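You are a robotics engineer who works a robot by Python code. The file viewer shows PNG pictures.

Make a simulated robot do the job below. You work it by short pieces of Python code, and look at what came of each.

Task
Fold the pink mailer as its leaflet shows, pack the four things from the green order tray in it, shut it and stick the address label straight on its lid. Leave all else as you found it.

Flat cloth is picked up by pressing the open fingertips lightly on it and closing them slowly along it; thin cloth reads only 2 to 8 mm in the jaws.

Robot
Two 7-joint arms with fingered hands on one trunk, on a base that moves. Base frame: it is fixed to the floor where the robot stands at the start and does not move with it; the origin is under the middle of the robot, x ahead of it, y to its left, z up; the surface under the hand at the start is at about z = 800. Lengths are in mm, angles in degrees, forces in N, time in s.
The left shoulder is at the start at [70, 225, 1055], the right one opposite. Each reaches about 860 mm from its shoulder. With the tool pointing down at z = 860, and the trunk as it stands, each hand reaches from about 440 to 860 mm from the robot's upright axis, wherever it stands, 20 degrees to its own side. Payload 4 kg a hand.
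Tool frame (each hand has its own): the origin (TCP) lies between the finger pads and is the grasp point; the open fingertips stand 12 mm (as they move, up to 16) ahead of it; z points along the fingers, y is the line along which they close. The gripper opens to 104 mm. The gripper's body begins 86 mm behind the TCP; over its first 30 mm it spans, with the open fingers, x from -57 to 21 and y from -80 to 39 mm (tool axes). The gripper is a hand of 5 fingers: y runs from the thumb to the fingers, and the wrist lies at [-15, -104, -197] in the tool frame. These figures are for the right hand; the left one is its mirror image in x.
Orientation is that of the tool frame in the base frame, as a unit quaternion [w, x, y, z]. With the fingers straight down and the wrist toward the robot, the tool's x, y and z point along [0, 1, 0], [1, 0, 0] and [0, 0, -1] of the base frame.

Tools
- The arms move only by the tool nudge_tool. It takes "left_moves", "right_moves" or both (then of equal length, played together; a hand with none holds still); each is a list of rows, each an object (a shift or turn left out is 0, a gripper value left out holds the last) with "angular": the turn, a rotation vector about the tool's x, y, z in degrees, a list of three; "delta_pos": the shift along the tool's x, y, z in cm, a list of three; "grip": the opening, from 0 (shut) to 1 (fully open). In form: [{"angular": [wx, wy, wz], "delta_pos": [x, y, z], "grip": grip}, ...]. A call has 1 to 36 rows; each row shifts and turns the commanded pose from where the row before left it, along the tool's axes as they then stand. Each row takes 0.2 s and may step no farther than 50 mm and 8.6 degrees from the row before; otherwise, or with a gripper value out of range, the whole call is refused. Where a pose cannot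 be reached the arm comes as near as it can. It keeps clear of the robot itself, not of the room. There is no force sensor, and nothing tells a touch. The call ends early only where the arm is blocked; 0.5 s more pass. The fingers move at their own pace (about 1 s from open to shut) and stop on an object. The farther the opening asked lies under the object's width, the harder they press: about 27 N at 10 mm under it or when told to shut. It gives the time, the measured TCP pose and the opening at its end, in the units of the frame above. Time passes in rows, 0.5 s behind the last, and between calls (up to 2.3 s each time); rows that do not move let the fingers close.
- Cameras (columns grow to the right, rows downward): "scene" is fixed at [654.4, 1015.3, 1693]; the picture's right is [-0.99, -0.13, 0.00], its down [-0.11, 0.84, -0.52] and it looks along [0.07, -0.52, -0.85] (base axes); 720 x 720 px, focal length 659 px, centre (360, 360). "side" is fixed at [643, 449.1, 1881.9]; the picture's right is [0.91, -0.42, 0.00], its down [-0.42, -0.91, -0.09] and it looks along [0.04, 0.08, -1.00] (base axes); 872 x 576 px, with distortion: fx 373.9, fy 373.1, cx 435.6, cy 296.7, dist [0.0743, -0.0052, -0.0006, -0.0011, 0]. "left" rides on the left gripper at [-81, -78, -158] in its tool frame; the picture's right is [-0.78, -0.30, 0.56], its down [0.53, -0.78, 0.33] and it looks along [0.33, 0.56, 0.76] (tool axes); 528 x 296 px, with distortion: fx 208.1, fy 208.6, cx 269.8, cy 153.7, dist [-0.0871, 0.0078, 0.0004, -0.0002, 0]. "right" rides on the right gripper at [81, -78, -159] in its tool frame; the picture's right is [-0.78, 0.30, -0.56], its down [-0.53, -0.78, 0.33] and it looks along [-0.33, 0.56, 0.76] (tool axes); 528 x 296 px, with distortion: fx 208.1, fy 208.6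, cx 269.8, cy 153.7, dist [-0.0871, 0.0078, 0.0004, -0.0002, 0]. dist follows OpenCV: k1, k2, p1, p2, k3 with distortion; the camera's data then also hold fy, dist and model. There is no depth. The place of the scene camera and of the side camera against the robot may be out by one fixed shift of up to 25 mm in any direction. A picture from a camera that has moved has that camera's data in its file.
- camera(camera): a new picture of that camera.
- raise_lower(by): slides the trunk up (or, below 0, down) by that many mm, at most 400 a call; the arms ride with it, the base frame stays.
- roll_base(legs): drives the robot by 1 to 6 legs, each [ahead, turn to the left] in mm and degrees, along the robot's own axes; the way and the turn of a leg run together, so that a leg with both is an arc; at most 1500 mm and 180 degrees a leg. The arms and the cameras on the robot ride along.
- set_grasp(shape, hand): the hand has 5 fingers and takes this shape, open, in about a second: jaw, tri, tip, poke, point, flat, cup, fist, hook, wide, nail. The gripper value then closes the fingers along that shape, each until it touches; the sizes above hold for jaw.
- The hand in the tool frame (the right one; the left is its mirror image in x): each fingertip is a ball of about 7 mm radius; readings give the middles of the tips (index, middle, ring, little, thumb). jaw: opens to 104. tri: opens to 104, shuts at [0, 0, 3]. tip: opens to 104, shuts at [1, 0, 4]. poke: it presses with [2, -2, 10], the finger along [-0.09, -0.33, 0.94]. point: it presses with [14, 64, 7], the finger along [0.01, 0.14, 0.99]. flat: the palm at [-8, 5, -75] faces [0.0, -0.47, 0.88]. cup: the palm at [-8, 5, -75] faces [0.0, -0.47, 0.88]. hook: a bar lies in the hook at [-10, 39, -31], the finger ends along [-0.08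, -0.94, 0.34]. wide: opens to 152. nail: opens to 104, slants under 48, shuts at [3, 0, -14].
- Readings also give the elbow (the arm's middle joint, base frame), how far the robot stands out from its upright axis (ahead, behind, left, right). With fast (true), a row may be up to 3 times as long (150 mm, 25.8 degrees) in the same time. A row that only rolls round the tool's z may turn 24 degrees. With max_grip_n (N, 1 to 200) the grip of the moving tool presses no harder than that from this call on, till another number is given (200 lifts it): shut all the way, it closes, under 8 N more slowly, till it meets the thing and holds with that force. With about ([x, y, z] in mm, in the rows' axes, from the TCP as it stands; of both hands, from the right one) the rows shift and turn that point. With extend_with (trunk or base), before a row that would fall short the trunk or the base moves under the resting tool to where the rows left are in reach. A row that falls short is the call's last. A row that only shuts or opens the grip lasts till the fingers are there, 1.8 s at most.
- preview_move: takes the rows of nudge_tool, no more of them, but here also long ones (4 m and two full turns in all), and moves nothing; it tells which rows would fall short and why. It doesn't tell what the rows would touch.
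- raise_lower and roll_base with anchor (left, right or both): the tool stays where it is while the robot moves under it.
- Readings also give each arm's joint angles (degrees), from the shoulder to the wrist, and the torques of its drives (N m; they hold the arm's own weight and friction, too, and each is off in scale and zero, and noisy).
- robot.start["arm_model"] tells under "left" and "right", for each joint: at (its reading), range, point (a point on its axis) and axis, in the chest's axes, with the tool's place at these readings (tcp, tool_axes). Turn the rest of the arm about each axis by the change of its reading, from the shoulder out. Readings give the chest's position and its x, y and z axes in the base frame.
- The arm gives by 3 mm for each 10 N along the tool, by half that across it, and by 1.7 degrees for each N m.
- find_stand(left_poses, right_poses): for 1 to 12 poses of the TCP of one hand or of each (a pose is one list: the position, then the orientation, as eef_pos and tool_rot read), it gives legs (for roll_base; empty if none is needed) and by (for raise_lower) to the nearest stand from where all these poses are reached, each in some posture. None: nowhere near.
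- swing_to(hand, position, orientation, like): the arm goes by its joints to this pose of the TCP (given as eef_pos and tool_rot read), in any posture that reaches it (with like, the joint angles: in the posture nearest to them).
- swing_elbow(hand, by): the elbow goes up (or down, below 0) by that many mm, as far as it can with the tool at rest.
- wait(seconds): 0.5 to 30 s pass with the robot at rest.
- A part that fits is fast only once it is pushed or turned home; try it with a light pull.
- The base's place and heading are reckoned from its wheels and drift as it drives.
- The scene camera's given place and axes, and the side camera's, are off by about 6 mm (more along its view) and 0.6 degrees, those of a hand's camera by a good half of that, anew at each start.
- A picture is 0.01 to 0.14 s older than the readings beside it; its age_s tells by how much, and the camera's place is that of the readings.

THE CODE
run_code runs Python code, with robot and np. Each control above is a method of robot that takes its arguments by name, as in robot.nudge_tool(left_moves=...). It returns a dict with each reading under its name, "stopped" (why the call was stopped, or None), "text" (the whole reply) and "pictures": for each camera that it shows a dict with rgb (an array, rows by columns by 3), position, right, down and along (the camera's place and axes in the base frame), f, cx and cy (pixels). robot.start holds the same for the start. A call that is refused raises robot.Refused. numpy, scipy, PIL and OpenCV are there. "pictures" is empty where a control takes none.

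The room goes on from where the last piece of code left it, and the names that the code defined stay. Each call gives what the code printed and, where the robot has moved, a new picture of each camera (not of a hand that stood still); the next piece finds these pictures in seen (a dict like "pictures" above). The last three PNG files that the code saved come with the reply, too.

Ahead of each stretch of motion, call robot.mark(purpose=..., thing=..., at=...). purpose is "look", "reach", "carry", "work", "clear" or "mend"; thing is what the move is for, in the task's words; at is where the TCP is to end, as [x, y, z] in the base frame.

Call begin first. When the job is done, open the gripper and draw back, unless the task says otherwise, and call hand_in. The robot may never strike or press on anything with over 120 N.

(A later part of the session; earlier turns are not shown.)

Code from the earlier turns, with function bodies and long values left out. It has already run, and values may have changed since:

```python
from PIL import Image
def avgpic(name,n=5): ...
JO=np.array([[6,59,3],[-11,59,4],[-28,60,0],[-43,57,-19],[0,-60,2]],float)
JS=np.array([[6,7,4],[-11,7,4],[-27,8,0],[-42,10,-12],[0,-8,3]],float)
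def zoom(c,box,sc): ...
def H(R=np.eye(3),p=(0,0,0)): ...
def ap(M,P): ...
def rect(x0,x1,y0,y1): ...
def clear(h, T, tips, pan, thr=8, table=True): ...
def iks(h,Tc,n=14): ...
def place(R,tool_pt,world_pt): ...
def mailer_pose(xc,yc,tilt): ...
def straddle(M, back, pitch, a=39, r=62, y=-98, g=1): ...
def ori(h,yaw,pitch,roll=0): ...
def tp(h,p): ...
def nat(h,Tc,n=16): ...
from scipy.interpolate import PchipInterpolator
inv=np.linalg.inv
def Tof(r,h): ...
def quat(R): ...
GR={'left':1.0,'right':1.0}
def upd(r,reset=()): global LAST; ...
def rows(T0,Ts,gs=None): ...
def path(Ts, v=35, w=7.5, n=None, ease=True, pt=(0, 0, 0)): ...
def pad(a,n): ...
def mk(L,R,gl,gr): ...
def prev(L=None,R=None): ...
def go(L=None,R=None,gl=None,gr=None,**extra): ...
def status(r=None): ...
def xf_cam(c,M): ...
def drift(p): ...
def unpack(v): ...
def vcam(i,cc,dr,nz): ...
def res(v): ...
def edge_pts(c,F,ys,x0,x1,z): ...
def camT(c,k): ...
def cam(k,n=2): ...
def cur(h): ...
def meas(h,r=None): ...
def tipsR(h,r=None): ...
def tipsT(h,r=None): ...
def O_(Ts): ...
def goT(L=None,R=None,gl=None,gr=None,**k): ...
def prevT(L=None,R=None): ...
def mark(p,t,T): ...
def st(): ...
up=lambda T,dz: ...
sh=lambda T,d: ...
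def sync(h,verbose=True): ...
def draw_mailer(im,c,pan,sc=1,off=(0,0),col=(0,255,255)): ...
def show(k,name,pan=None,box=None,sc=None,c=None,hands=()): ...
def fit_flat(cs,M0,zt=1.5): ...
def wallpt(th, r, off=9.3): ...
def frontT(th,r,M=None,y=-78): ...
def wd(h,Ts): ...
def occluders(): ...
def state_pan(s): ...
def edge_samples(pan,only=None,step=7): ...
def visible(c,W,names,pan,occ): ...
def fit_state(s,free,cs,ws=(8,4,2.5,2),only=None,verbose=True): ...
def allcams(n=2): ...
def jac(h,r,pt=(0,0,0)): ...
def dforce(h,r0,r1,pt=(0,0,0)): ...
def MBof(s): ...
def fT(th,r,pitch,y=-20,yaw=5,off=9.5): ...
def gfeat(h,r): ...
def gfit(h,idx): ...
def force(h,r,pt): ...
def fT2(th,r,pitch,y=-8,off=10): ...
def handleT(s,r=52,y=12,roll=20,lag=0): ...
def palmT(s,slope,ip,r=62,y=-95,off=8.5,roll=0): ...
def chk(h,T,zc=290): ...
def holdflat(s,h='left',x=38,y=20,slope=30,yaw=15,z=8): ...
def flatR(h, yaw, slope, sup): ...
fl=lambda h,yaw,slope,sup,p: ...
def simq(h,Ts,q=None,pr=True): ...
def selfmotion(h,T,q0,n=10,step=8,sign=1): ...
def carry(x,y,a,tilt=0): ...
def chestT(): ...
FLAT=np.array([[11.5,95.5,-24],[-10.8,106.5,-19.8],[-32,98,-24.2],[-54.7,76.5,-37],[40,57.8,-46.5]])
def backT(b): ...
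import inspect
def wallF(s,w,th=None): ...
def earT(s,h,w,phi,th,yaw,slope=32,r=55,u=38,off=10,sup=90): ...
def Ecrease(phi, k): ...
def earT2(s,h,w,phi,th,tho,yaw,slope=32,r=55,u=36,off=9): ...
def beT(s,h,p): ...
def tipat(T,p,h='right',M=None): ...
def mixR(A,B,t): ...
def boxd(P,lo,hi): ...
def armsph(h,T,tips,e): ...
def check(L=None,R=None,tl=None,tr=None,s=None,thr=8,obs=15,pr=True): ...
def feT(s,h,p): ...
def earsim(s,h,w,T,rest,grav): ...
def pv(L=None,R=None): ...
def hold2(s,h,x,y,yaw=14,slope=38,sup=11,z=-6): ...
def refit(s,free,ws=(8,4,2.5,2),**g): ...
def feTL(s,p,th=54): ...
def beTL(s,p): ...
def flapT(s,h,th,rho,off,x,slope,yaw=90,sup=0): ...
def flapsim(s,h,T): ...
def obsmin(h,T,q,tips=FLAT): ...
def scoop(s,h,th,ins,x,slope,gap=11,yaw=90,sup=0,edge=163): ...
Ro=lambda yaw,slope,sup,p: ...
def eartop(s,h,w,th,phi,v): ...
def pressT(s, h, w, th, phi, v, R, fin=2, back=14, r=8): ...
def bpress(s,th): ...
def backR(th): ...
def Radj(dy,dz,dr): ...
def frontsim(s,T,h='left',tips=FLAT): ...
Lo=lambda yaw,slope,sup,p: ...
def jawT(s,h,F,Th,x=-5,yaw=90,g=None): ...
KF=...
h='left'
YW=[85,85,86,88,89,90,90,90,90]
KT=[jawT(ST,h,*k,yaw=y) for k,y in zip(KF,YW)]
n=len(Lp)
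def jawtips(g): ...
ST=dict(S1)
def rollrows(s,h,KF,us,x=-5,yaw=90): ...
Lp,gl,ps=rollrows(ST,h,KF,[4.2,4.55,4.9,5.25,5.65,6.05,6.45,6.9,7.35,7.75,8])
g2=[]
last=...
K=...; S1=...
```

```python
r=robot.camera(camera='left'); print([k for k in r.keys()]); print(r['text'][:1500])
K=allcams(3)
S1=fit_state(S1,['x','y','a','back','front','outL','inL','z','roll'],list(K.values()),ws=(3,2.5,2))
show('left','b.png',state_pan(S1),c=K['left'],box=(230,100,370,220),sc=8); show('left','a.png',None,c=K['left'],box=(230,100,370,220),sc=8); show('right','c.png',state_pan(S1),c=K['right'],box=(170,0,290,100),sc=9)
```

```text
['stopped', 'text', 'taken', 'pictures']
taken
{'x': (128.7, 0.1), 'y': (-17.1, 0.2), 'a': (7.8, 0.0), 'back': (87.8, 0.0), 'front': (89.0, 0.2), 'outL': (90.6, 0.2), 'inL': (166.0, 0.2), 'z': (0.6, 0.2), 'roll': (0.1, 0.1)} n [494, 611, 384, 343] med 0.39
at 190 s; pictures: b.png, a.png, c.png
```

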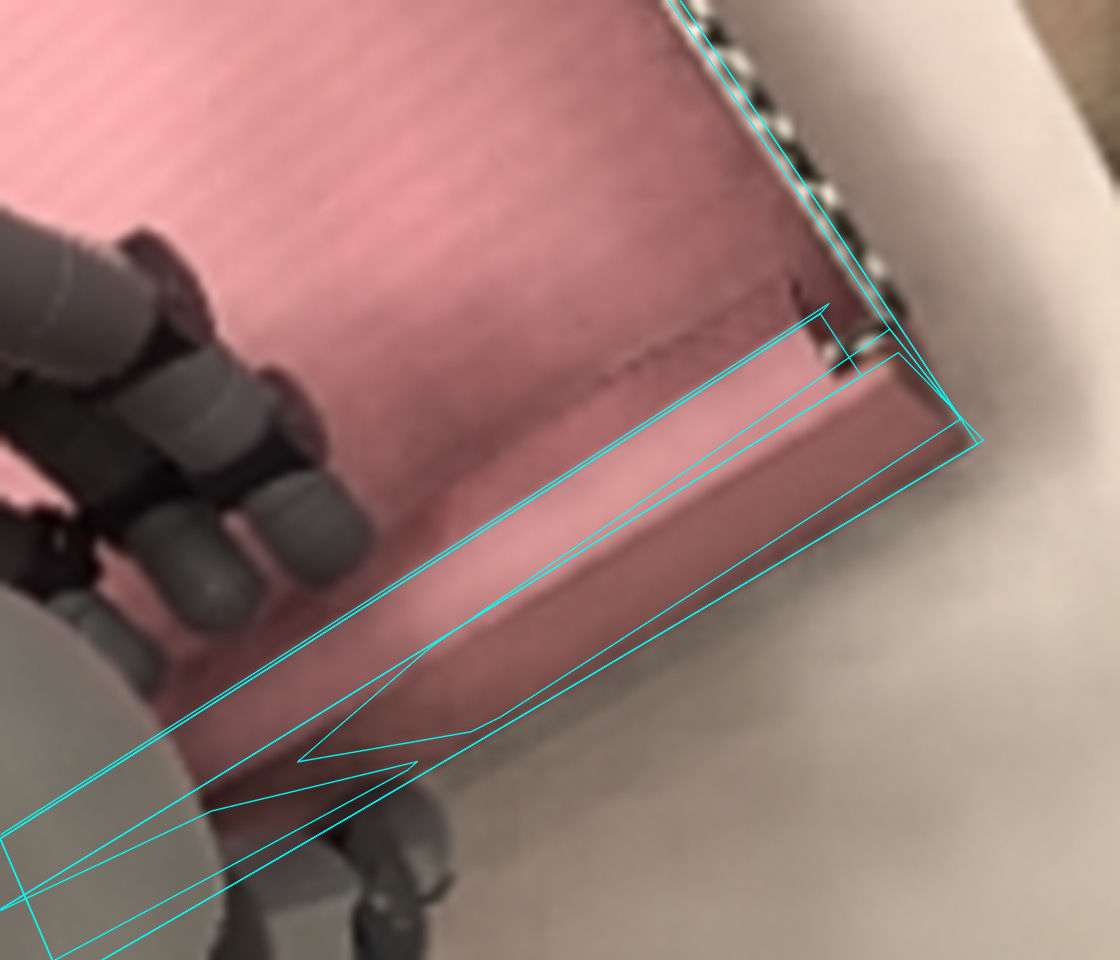

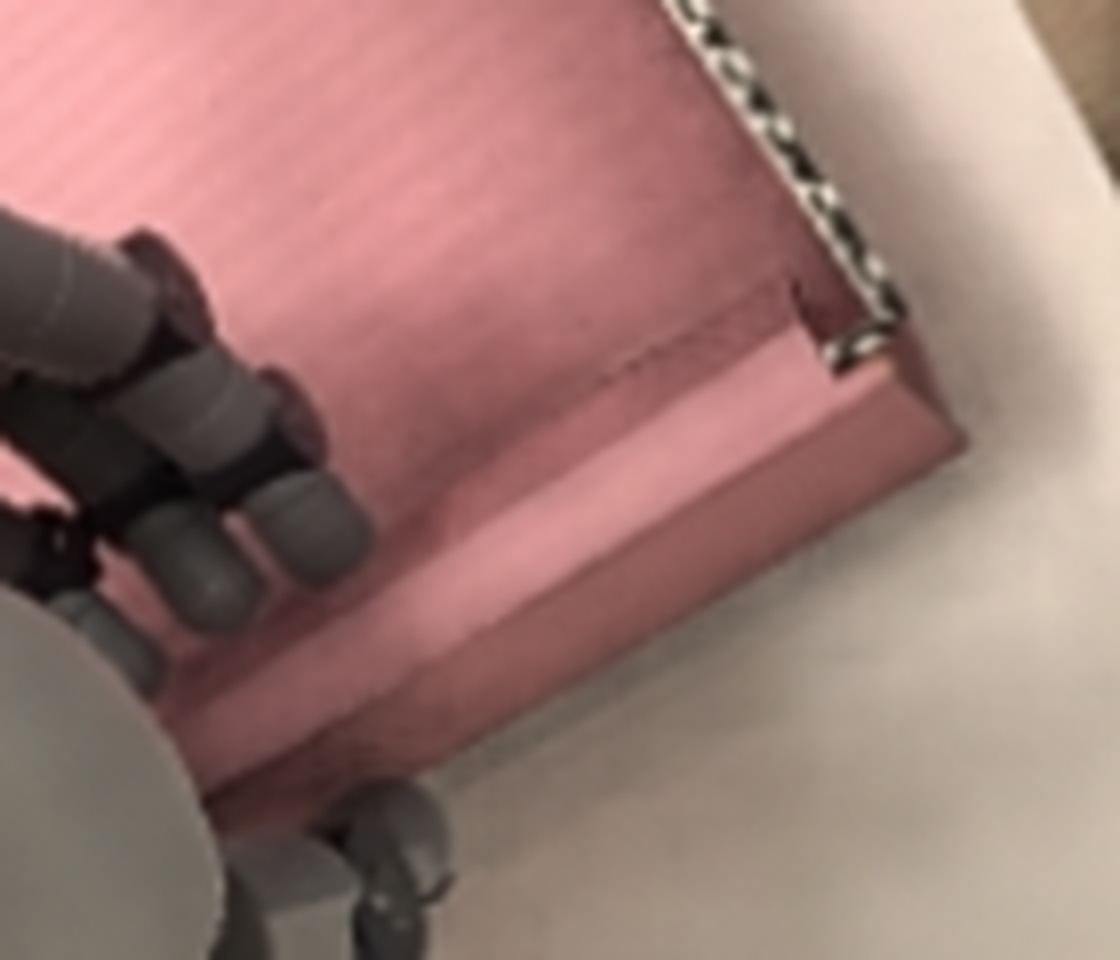

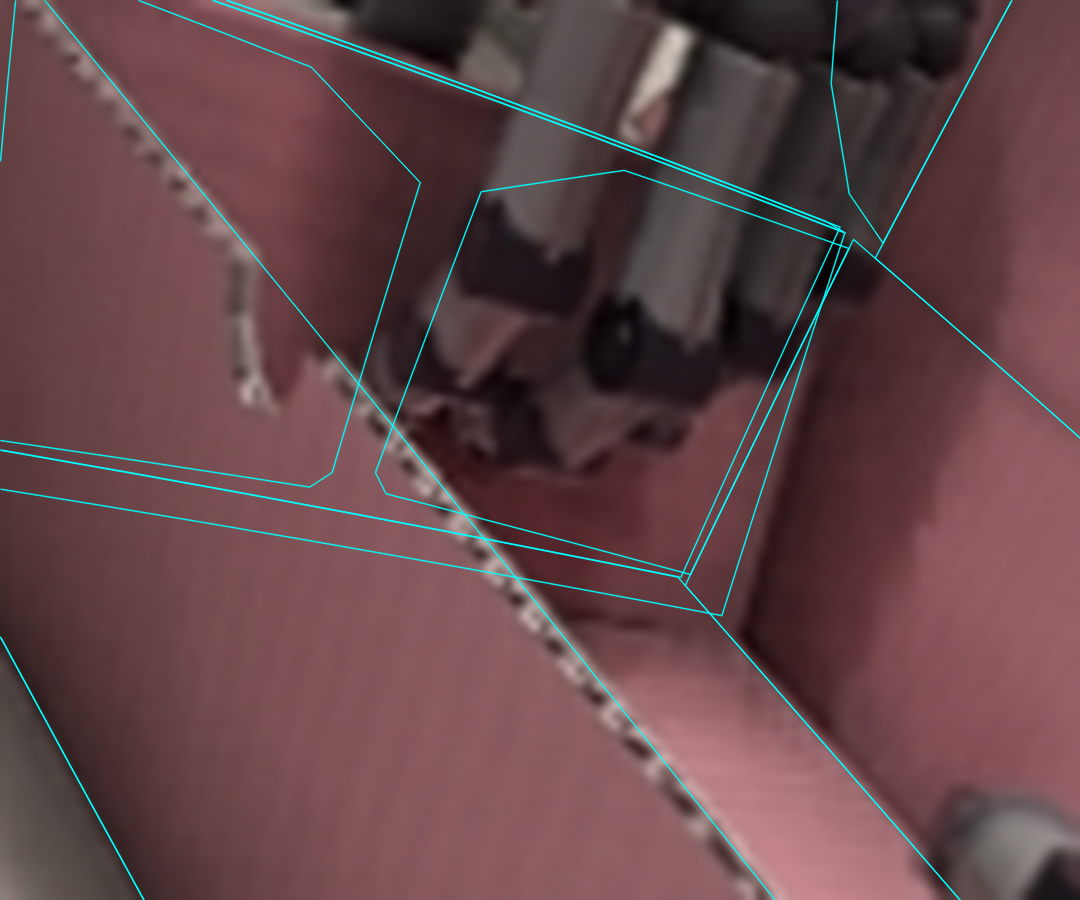

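```python
for k in('z','roll'): S1.pop(k,None)
ST=S1; MB=MBof(ST)
Ta,ga,pa=jawT(ST,h,(88,35),(135,50)); Tb,gb,pb=jawT(ST,h,(84,18),(135.5,37))
Tc=MB@H(ori(h,90,-16),(-5,115,29.5)); Td=MB@H(ori(h,90,-11),(-5,118,29.5))
print(ga,pa,gb,pb,ap(inv(MB),Tb[:3,3]).round(1),ap(inv(MB),cur(h)[:3,3]).round(1))
print(clear(h,Tb,jawtips(gb),state_pan(dict(ST,inL=160)),thr=6),'|',clear(h,Td,jawtips(0.1),state_pan(dict(ST,inL=180)),thr=6))
Lp=[Ta,Ta]+path([Ta,Tb],n=2)+[Tb,Tc,Td,Td,Td]; gl=[0.34,0.34,0.38,0.38,0.2,0.0,0.0,0.0,0.0]
mark('work','pink mailer: press the left tabs into their slots',Td)
goT(L=Lp,gl=gl); st(); print(ap(inv(MB),tipsT('left')).round(1))
```

```text
0.33014986090553883 -17.700427788667195 0.3835872873830359 -20.250633509282487 [ -5.  108.1  30.4] [ -5.3 119.7  44.6]
feL/T2:1.1 feL/T3:1.5 outL/T1:-1.6 outL/T2:-2.1 outL/T3:1.1 brL/T1:-1.6 brL/T2:-2.1 inL/I3:4.6 inL/M3:4.4 inL/T1:2.4 inL/T2:4.2 | feL/T2:3.6 feL/T3:-2.2 beL/T3:3.5 outL/T1:3.0 outL/T2:3.4 outL/T3:-2.7 brL/T1:3.0 inL/I3:5.0 inL/M3:5.0 inL/T3:3.8
left T [108.2  98.5  33.9] err [ 0.5 -0.7  3.5] rot [-0.4 -0.2 -0.2] w 12.0 q [67, 39, -79, 87, 88, -64, -38] elb [-103.  386.  279.]
   tips [[-7.3, 10.8, 3.3], [11.1, 10.0, 3.5], [25.9, 10.9, -0.6], [42.2, 10.9, -12.1], [-1.4, -8.0, 0.8]] 
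   inT [[102.3, 87.6, 28.7], [120.4, 90.9, 28.7], [135.3, 91.2, 32.6], [151.7, 91.3, 43.9], [105.7, 106.2, 34.6]] tq [19.08, 0.55, 6.14, 2.37, 0.33, -0.03, -0.13]
right T [  89.4 -167.6    9.4] err [ 2.7 -0.6  5.1] rot [ 0.7 -0.3 -0.2] w 0.1 q [26, 43, -40, 95, 87, -45, -34] elb [-245. -473.  165.]
   tips [[10.7, 96.4, -24.7], [-11.2, 106.3, -20.8], [-32.6, 97.6, -23.8], [-55.3, 74.4, -36.0], [34.0, 57.7, -47.9]] 
   inT [[137.8, -100.0, 65.1], [161.4, -103.7, 60.3], [173.2, -123.3, 56.1], [177.0, -157.8, 55.5], [95.2, -123.9, 78.9]] tq [8.05, 5.72, 3.24, 1.67, -0.78, 0.22, -0.04]
t 193.1 chest [-432.7  -26.8  381.6]
[[-11.9 107.3  27.8]
 [  6.5 108.1  27.8]
 [ 21.3 106.4  31.7]
 [ 37.6 104.2  43. ]
 [ -5.9 125.3  33.7]]
at 193 s; pictures: scene, left, side
```

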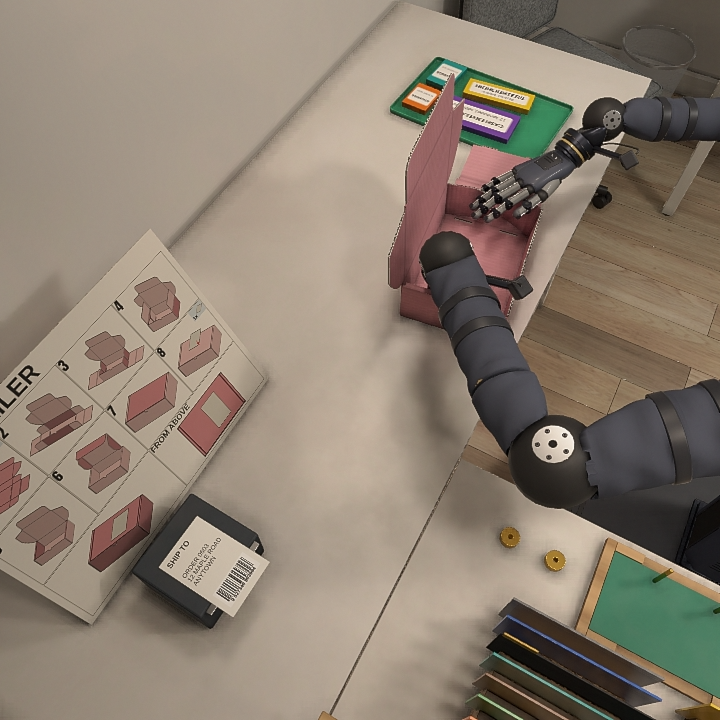

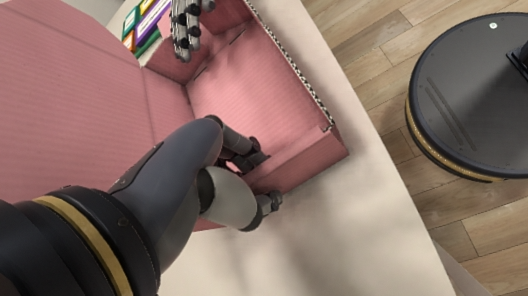

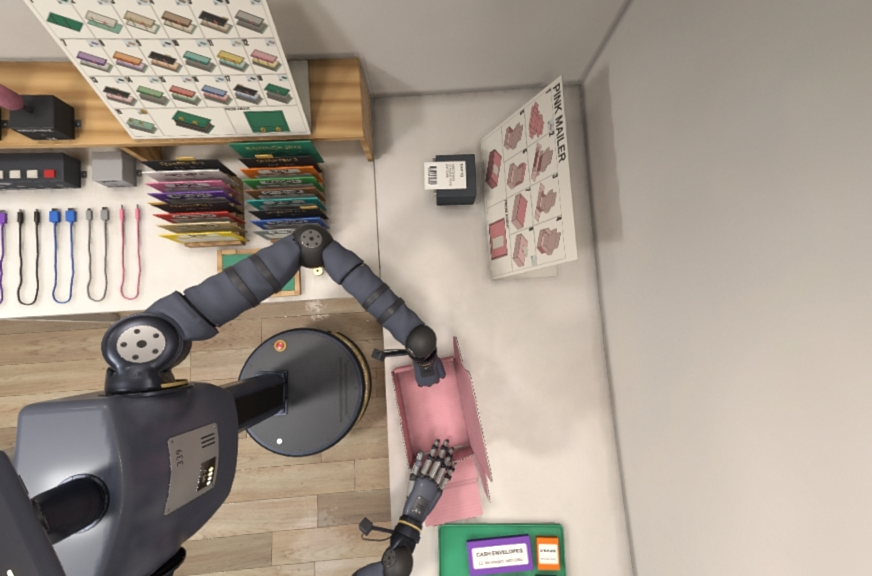

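```python
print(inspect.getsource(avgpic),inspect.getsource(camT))
K=allcams(1)
S1=fit_state(dict(ST,inL=180,y=ST['y']-4),['x','y','a','back','front','outL','outR','feR','beR'],list(K.values()),ws=(6,3,2.5,2))
show('left','b.png',state_pan(S1),c=K['left'],box=(160,0,370,240),sc=4.5); show('left','a.png',None,c=K['left'],box=(230,100,370,220),sc=7); show('right','c.png',None,c=K['right'],box=(170,0,290,100),sc=8)
```

```text
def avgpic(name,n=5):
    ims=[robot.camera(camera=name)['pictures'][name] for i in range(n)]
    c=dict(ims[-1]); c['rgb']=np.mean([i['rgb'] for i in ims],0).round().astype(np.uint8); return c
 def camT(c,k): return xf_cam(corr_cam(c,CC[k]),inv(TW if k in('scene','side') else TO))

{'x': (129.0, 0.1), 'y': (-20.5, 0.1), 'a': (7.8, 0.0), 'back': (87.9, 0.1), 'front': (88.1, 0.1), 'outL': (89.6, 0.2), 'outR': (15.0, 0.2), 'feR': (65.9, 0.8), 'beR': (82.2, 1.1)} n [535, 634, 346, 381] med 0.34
at 193 s; pictures: b.png, a.png, c.png
```

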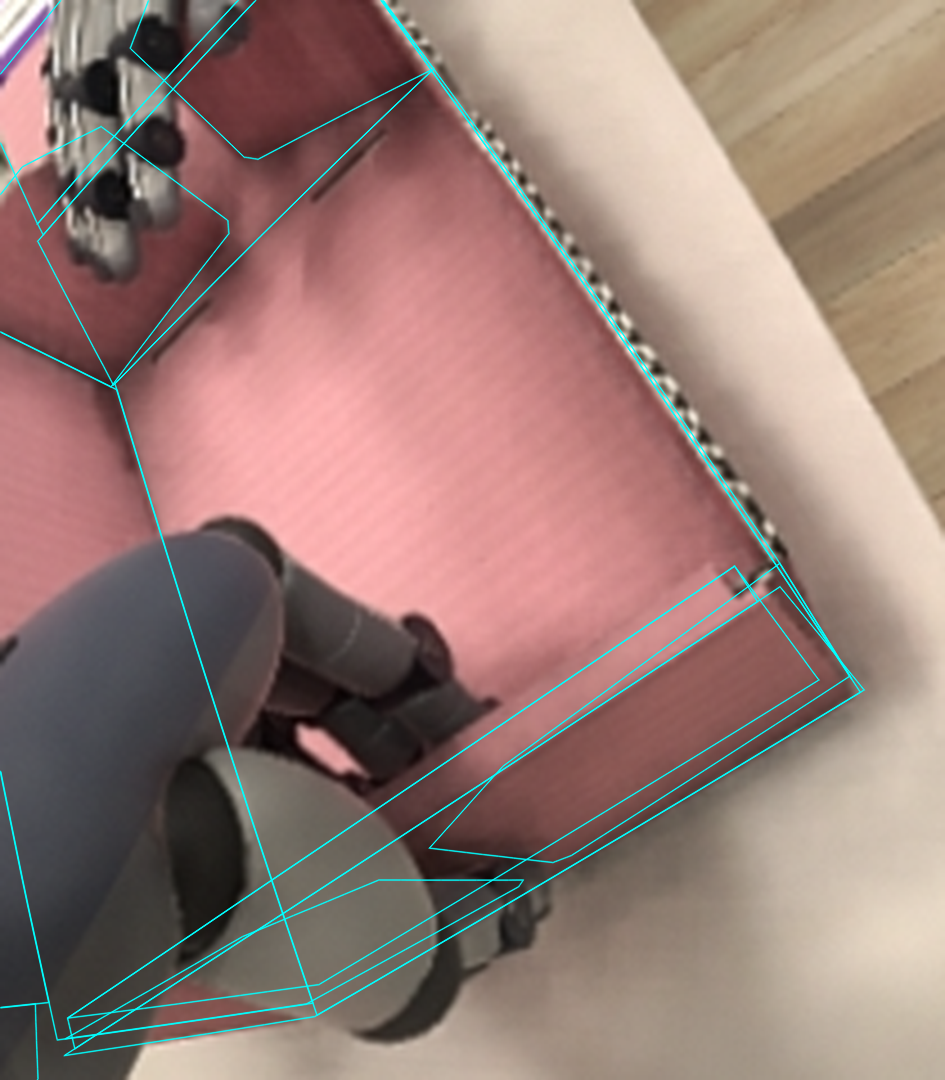

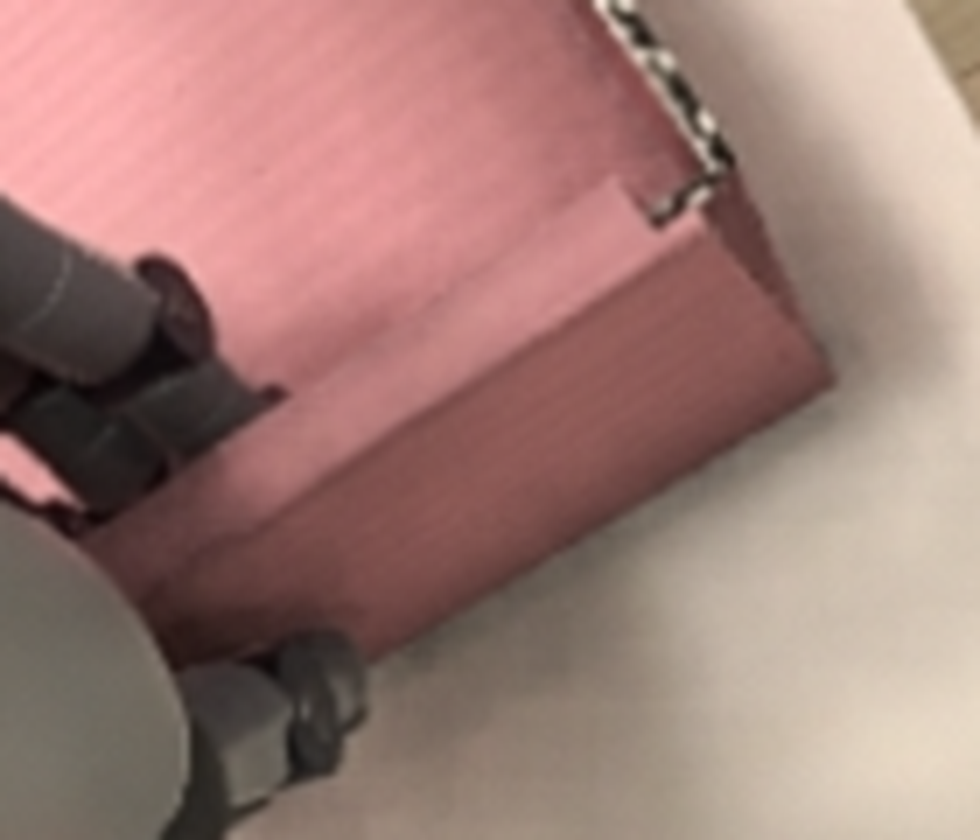

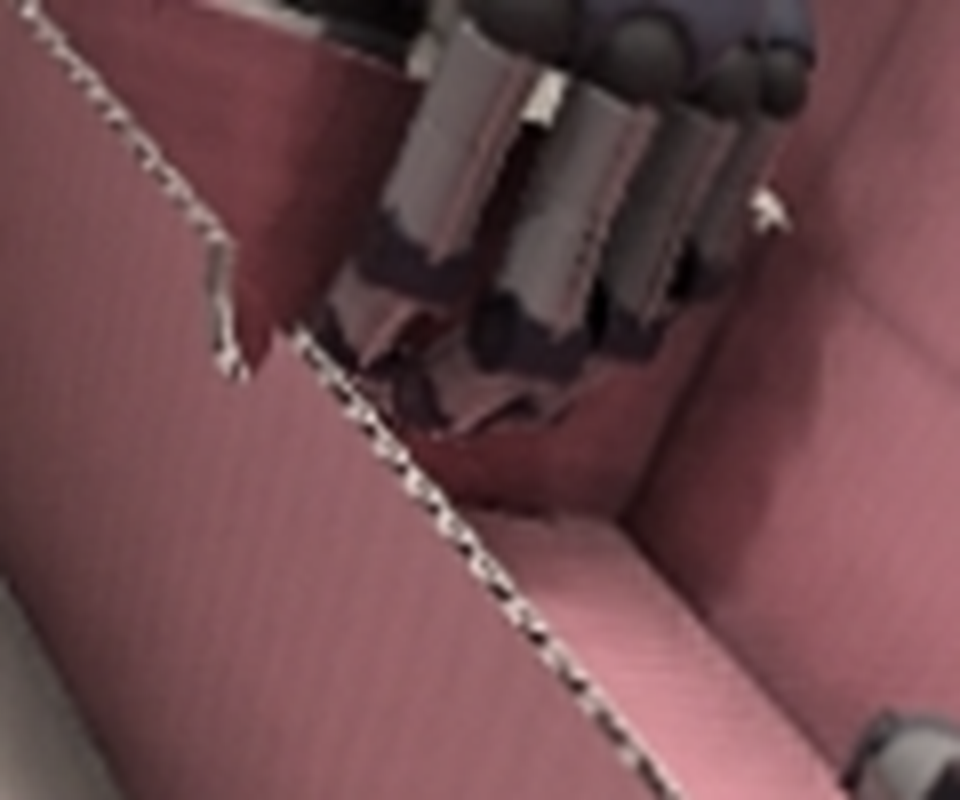

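```python
ST=S1; MB=MBof(ST); h='right'; Ro=lambda yaw,slope,sup,p: MB@fl('right',yaw,slope,sup,p)
R0=cur(h); print(ap(inv(MB)@R0,FLAT).round())
Pe=Ro(80,36,0,(-27,-132,46))
Rp1=path([R0,sh(R0,(-1,-4,26)),Ro(66,28,6,(2,-135,102)),Ro(76,34,2,(-22,-180,82)),Ro(80,36,0,(-27,-172,52)),Pe],v=26,w=7,pt=FLAT[1])
E0=scoop(ST,h,29,-18,-5,38,gap=20,yaw=78)
Rp2=path([Pe,Ro(80,36,0,(-24,-175,72)),Ro(79,36,0,(-14,-262,116)),Ro(78,38,0,(-8,-300,100))],v=34,w=7,pt=FLAT[1])
print(len(Rp1),len(Rp2),wd(h,Rp1+Rp2),ap(inv(MB)@E0,FLAT[1]).round())
check(None,Rp1,tr=FLAT,s=ST,thr=6); print('--'); check(None,Rp2,tr=FLAT,s=dict(ST,outR=32,feR=82),thr=8); simq(h,Rp1+Rp2)
print(earsim(ST,h,'front',Pe,87,0))
```

```text
[[  -6.  -78.   57.]
 [  18.  -84.   52.]
 [  27. -106.   50.]
 [  28. -139.   51.]
 [ -54.  -92.   72.]]
10 7 [453, 453, 469, 488, 507, 524, 536, 542, 534, 529, 532, 540, 550, 561, 577, 594, 602] [ -11. -295.   74.]
0  r:feR/T2:4 r:beR/L3:2
8  r:feR/M3:-5
9  r:feR/M2:-8
end q {'left': [67, 38, -80, 87, 88, -64, -38], 'right': [43, 41, -43, 75, 97, -77, -75]}
--
0  r:feR/M3:7 r:inR/T1:2
end q {'left': [67, 38, -80, 87, 88, -64, -38], 'right': [58, 44, -42, 46, 99, -94, -93]}
   ([27, 44, -40, 96, 86, -46, -32], [-242, -474, 170], 0)
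   ([33, 46, -38, 92, 96, -57, -44], [-227, -484, 191], 0)
   ([39, 47, -38, 82, 102, -71, -62], [-209, -488, 210], 0)
   ([43, 45, -40, 73, 101, -80, -76], [-193, -481, 217], 0)
   ([43, 42, -42, 73, 98, -78, -77], [-186, -468, 206], 0)
   ([43, 42, -42, 74, 98, -79, -76], [-185, -469, 209], 0)
   ([48, 45, -40, 68, 101, -85, -80], [-180, -481, 231], 0)
   ([54, 46, -40, 58, 102, -92, -86], [-168, -485, 254], 0)
   ([58, 44, -41, 46, 99, -94, -93], [-154, -478, 264], 0)
   ([58, 44, -41, 46, 99, -94, -93], [-154, -478, 264], 0)
(87, 89, 'M3', 58, 43)
at 193 s; pictures: none, as the robot has not moved
```

```python
Pe=Ro(80,39,0,(-27,-128,46))
Rp1=path([R0,sh(R0,(-1,-4,26)),Ro(66,29,6,(2,-135,102)),Ro(76,36,2,(-22,-180,82)),Ro(80,39,0,(-27,-172,52)),Pe],v=26,w=7,pt=FLAT[1])
Rp2=[Pe]+path([Pe,Ro(80,39,0,(-24,-175,74)),Ro(79,38,0,(-14,-262,118)),Ro(78,38,0,(-8,-300,100))],v=34,w=7,pt=FLAT[1])
if pv(None,Rp1+Rp2):
    mark('work','pink mailer: nudge the right front ear in',Rp2[-1])
    goT(R=Rp1+Rp2); st()
    K=allcams(1)
    S1=fit_state(dict(ST,outR=28,feR=80,back=86,front=86),['x','y','a','back','front','outR','inR','feR','beR'],list(K.values()),ws=(10,6,3,2.5,2))
    show('scene','c.png',state_pan(S1),c=K['scene'],box=(350,100,600,370),sc=3.5); show('right','b.png',state_pan(S1),c=K['right'],sc=2)
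```

```text
left T [106.2  99.1  32.9] err [-1.4 -0.   2.5] rot [-0.4  0.1 -0.5] w 10.9 q [67, 39, -79, 87, 89, -64, -39] elb [-103.  386.  279.]
   tips [[-3.6, 9.1, 2.6], [12.3, 9.5, 1.8], [26.8, 9.9, 0.6], [42.2, 10.9, -12.1], [1.0, -8.3, 1.1]] 
   inT [[103.7, 90.3, 28.7], [119.6, 91.7, 29.3], [134.0, 93.0, 30.4], [149.7, 91.7, 42.7], [106.1, 107.5, 33.3]] tq [19.95, 2.12, 6.9, 1.17, -0.7, 0.55, -0.19]
right T [ 142.5 -422.7   70.7] err [-0.7 -0.7 -1. ] rot [-0.1  0.2  0.1] w 0.1 q [57, 44, -40, 47, 98, -95, -92] elb [-153. -479.  262.]
   tips [[10.7, 96.4, -24.7], [-11.2, 106.3, -20.8], [-33.1, 97.0, -22.6], [-55.1, 76.2, -37.3], [41.1, 57.0, -46.8]] 
   inT [[138.7, -328.3, 103.8], [161.3, -319.7, 100.7], [182.4, -330.7, 101.6], [202.8, -354.2, 114.3], [105.5, -367.2, 122.4]] tq [16.27, 6.45, 5.13, 3.52, 0.77, 0.17, 0.28]
t 197.6 chest [-432.   -27.7  379.9]
{'x': (129.8, 0.1), 'y': (-20.8, 0.2), 'a': (7.7, 0.0), 'back': (86.4, 0.1), 'front': (86.7, 0.2), 'outR': (32.9, 0.4), 'inR': (-23.0, 0.8), 'feR': (71.9, 0.5), 'beR': (75.6, 0.5)} n [630, 791, 382, 472] med 0.33
at 198 s; pictures: scene, right, side, c.png, b.png
```

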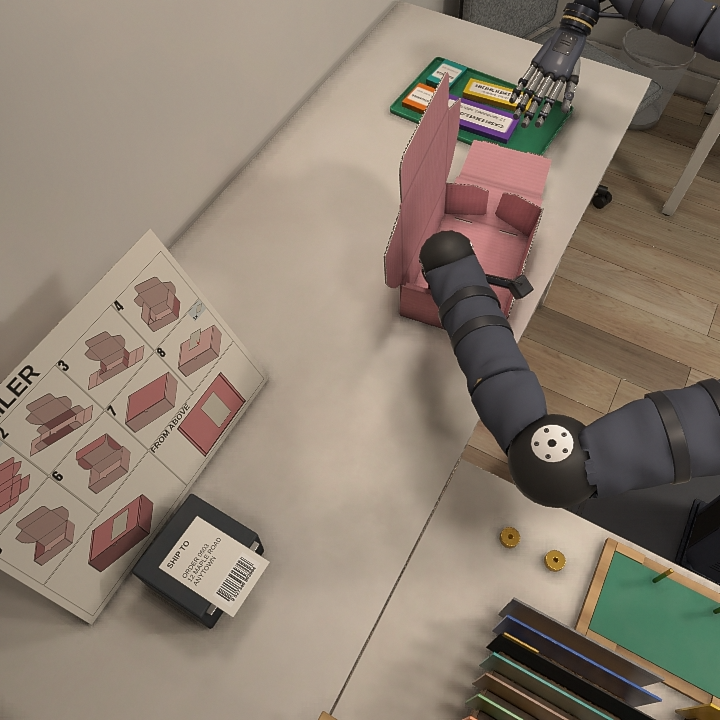

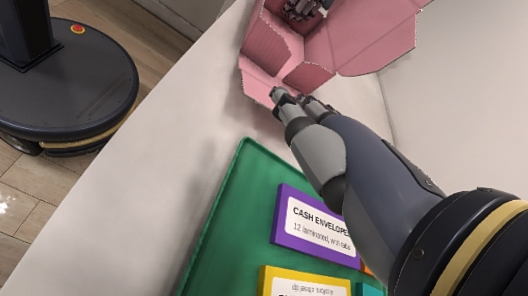

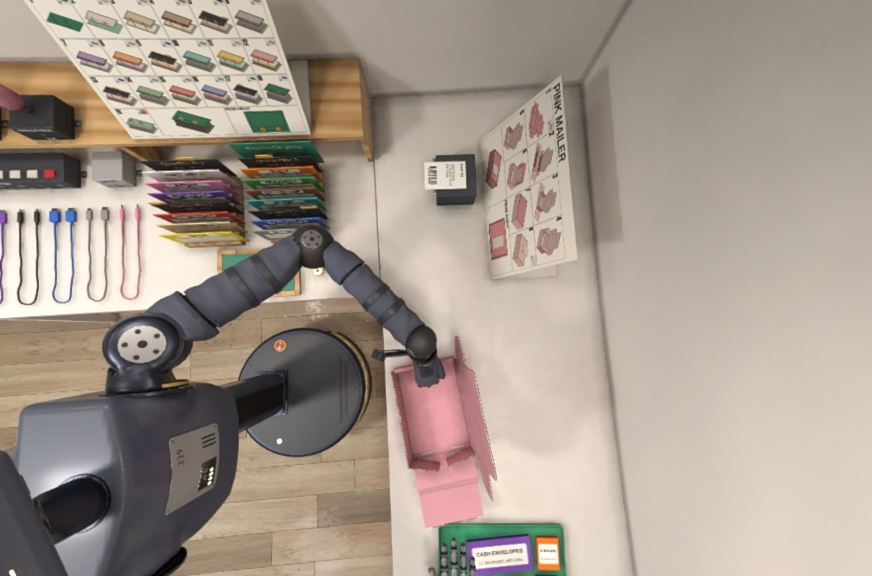

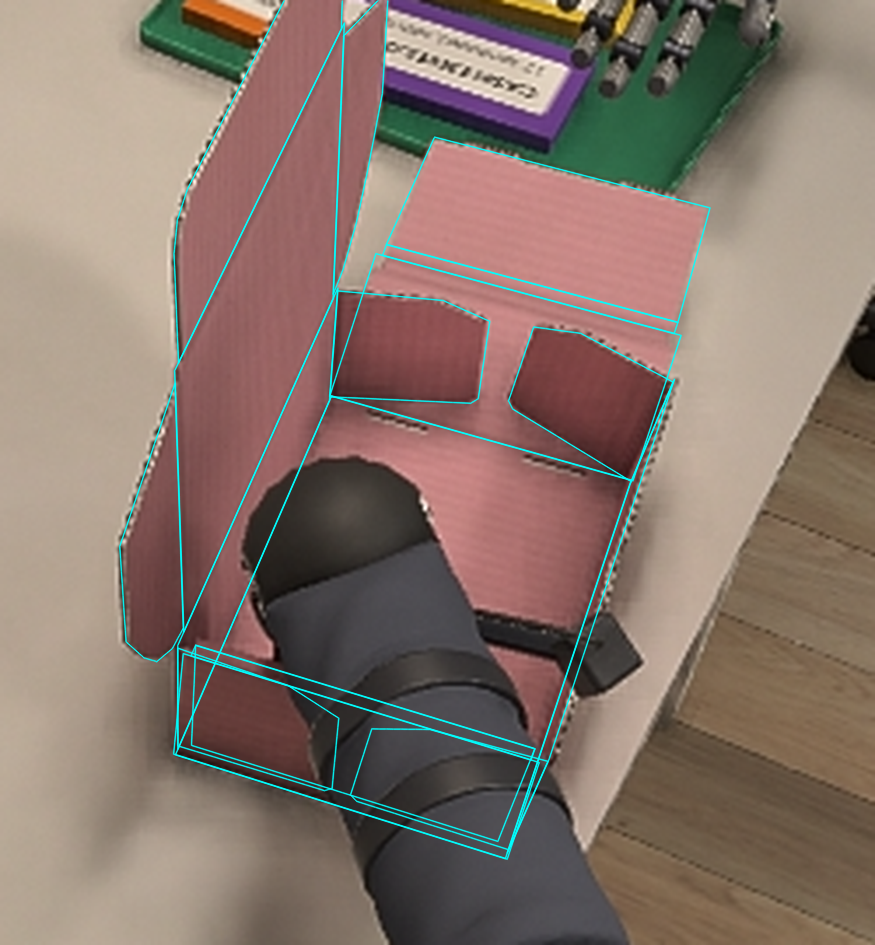

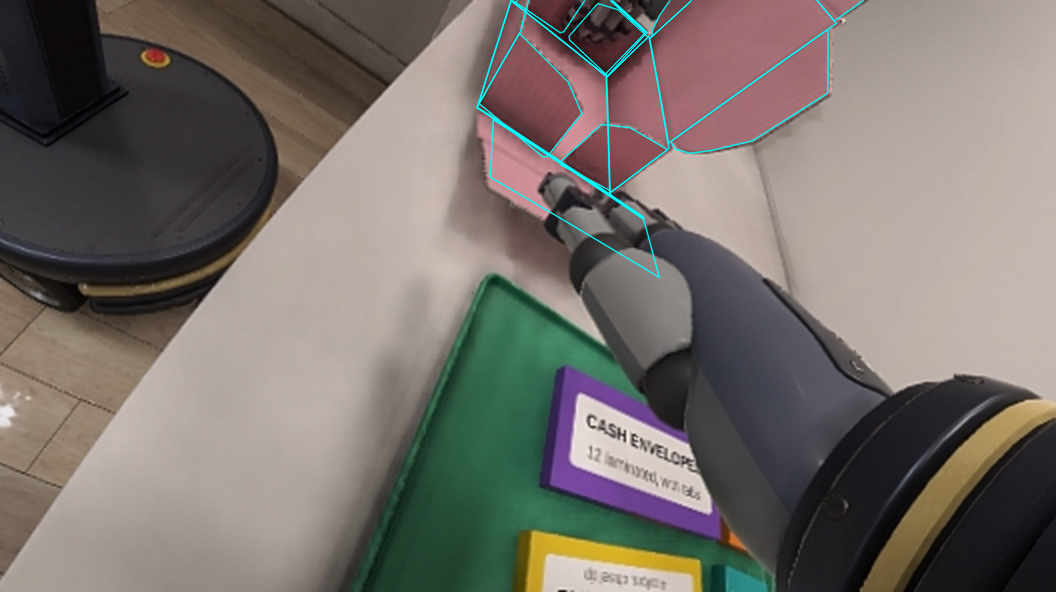

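```python
S1=fit_state(dict(S1,outR=21,inR=0),['x','y','a','back','front','outR','feR','beR'],list(K.values()),ws=(5,3,2.5,2))
ST=S1; MB=MBof(ST); a0=ST['outR']
Rp1=path([cur(h),scoop(ST,h,a0,-18,-8,39,gap=20,yaw=79),scoop(ST,h,a0,30,-6,39,gap=15,yaw=80)],v=26,pt=FLAT[1])
Rp2=path([Rp1[-1],scoop(ST,h,a0,34,-6,38,gap=8,yaw=80),scoop(ST,h,32,46,-5,36,gap=9,yaw=80),flapT(ST,h,46,108,11,-4,33,80),flapT(ST,h,60,98,11,-3,32,80)],v=15,pt=FLAT[1])
print(len(Rp1),len(Rp2),wd(h,Rp1+Rp2),[flapsim(ST,h,T) for T in Rp1+Rp2]); check(None,Rp1+Rp2,tr=FLAT,obs=20)
```

```text
{'x': (130.1, 0.1), 'y': (-20.9, 0.2), 'a': (7.8, 0.0), 'back': (86.5, 0.0), 'front': (86.4, 0.2), 'outR': (19.9, 0.2), 'feR': (72.0, 0.5), 'beR': (76.1, 0.5)} n [628, 795, 391, 494] med 0.33
5 8 [604, 611, 615, 612, 610, 608, 603, 597, 591, 584, 577, 571, 568] [None, None, None, (16, 'M3', 166), (18, 'M2', 166), (20, 'M2', 166), (25, 'M2', 166), (30, 'M1', 168), (34, 'M1', 163), (41, 'M3', 111), (48, 'M3', 106), (55, 'M3', 101), (59, 'M3', 99)]
2  r:tray/M3:11
3  r:tray/I2:10
4  r:tray/L3:11
5  r:tray/L2:16
end q {'left': [67, 39, -80, 87, 88, -64, -38], 'right': [48, 40, -38, 61, 100, -86, -84]}
at 198 s; pictures: none, as the robot has not moved
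```

```python
if pv(None,Rp1+Rp2):
    mark('work','pink mailer: right side wall',Rp2[-1])
    goT(R=Rp1+Rp2); st()
    K=allcams(1)
    S1=fit_state(dict(ST,outR=57,feR=86,beR=86),['x','y','a','back','front','outR','inR','feR','beR'],list(K.values()),ws=(10,6,3,2.5,2))
    show('scene','c.png',state_pan(S1),c=K['scene'],box=(350,100,600,370),sc=3.5); show('left','b.png',state_pan(S1),c=K['left'],sc=2)
```

```text
left T [107.   98.2  32.7] err [-0.7 -0.9  2.3] rot [-0.6  0.  -0.2] w 11.8 q [67, 39, -79, 87, 89, -64, -38] elb [-104.  385.  275.]
   tips [[-5.9, 8.5, 1.8], [9.8, 8.6, 0.5], [28.1, 9.0, -1.2], [42.2, 10.9, -12.1], [-0.3, -11.0, 1.9]] 
   inT [[102.2, 89.5, 29.4], [117.8, 91.2, 30.6], [136.0, 92.9, 32.2], [150.5, 91.0, 42.6], [105.2, 109.3, 32.8]] tq [20.29, 0.19, 6.54, 2.05, -0.12, 0.3, -0.08]
right T [ 138.  -304.7   40.7] err [ 0.7 -0.   0.4] rot [-0.4  0.  -0.1] w 0.1 q [48, 40, -39, 61, 101, -85, -83] elb [-166. -462.  221.]
   tips [[11.0, 95.8, -23.8], [-10.3, 106.0, -18.6], [-33.1, 97.0, -22.6], [-55.1, 76.2, -37.3], [41.1, 57.0, -46.8]] 
   inT [[130.7, -214.6, 81.8], [152.4, -204.5, 78.6], [174.8, -215.0, 80.9], [195.9, -239.0, 91.5], [98.9, -255.7, 97.2]] tq [16.93, 5.32, 6.02, 3.63, 1.01, 0.2, 0.25]
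t 200.7 chest [-430.2  -27.1  379.4]
{'x': (129.1, 0.2), 'y': (-18.2, 0.2), 'a': (8.5, 0.1), 'back': (84.0, 0.1), 'front': (87.5, 0.2), 'outR': (68.9, 0.7), 'inR': (-29.5, 1.3), 'feR': (76.4, 0.9), 'beR': (77.5, 1.0)} n [561, 722, 279, 224] med 0.49
at 201 s; pictures: scene, right, side, c.png, b.png
```

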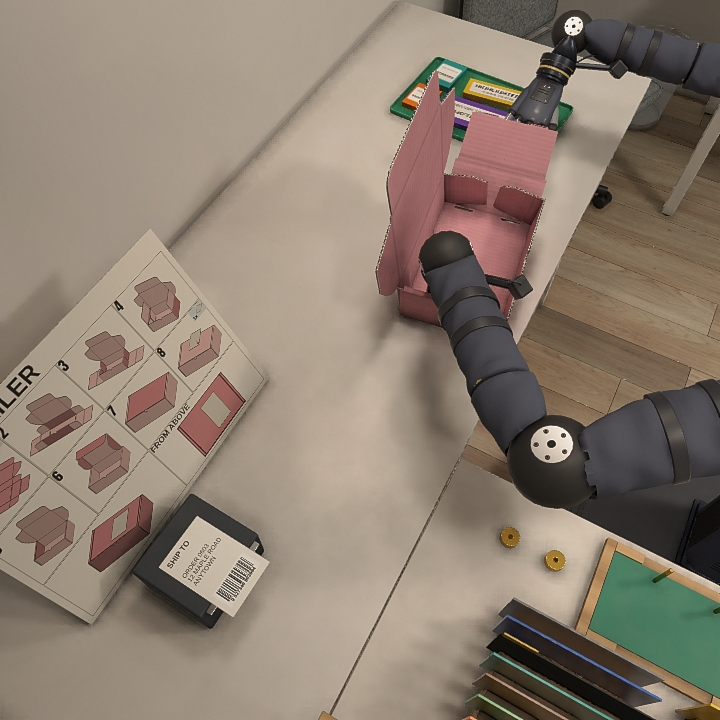

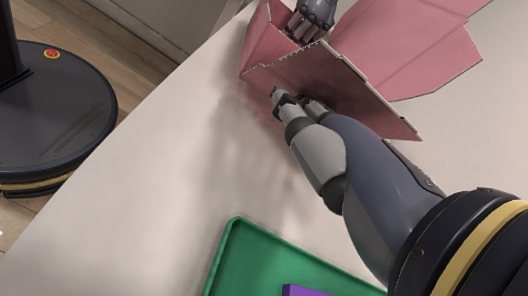

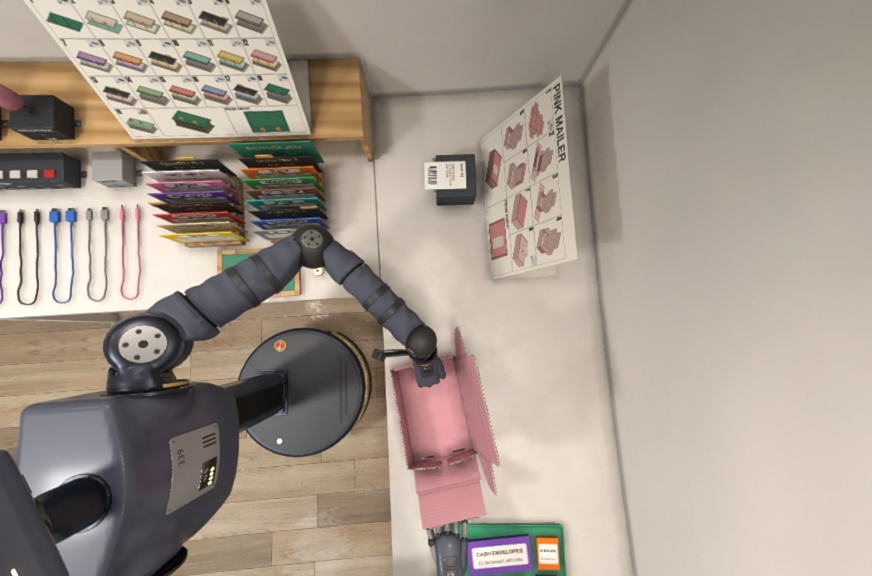

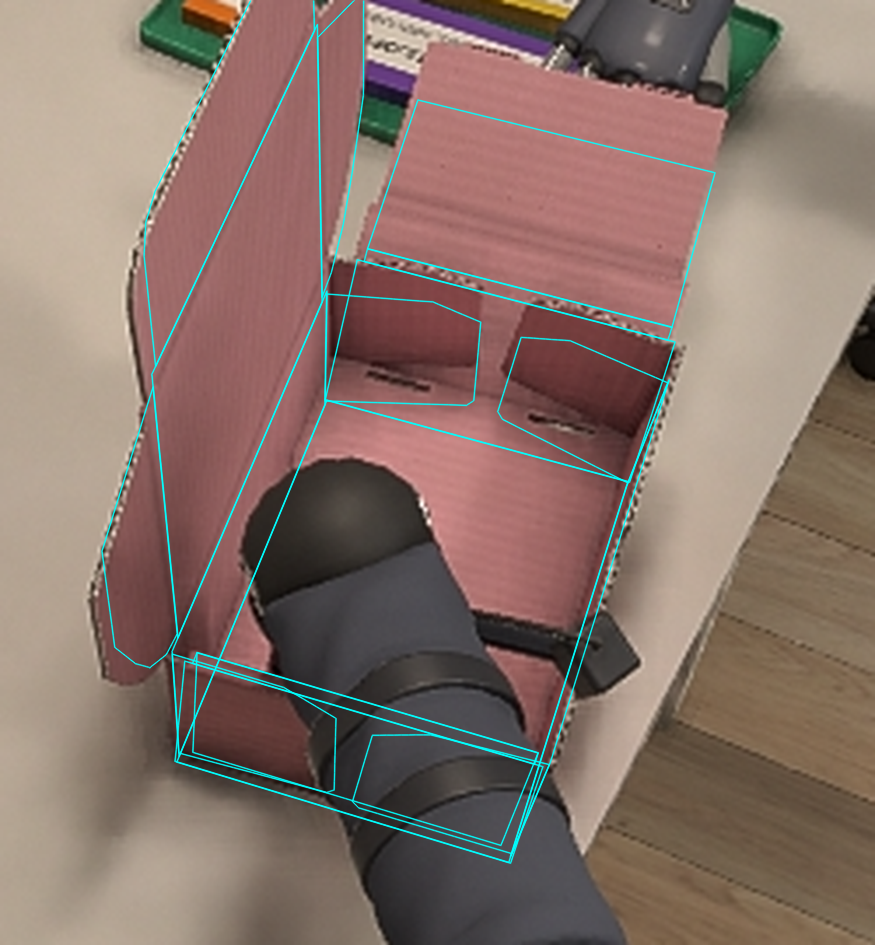

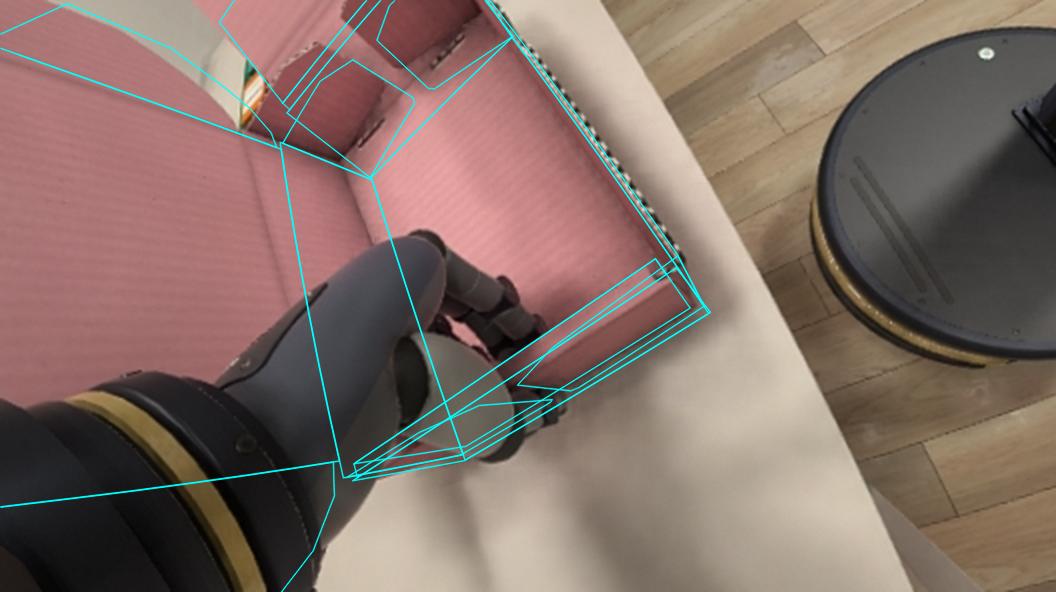

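```python
import inspect
K=allcams(1)
for k in K: print(k,K[k]['rgb'].shape)
Image.fromarray(K['scene']['rgb']).resize((1080,1080),Image.LANCZOS).save('a.png')
Image.fromarray(np.vstack([zoom(K['left'],(0,0,528,296),2),zoom(K['right'],(0,0,528,296),2)])).save('b.png')
Image.fromarray(zoom(K['side'],(0,0,872,576),1.5)).save('c.png')
```

```text
scene (720, 720, 3)
side (576, 872, 3)
left (296, 528, 3)
right (296, 528, 3)
at 201 s; pictures: a.png, b.png, c.png
```

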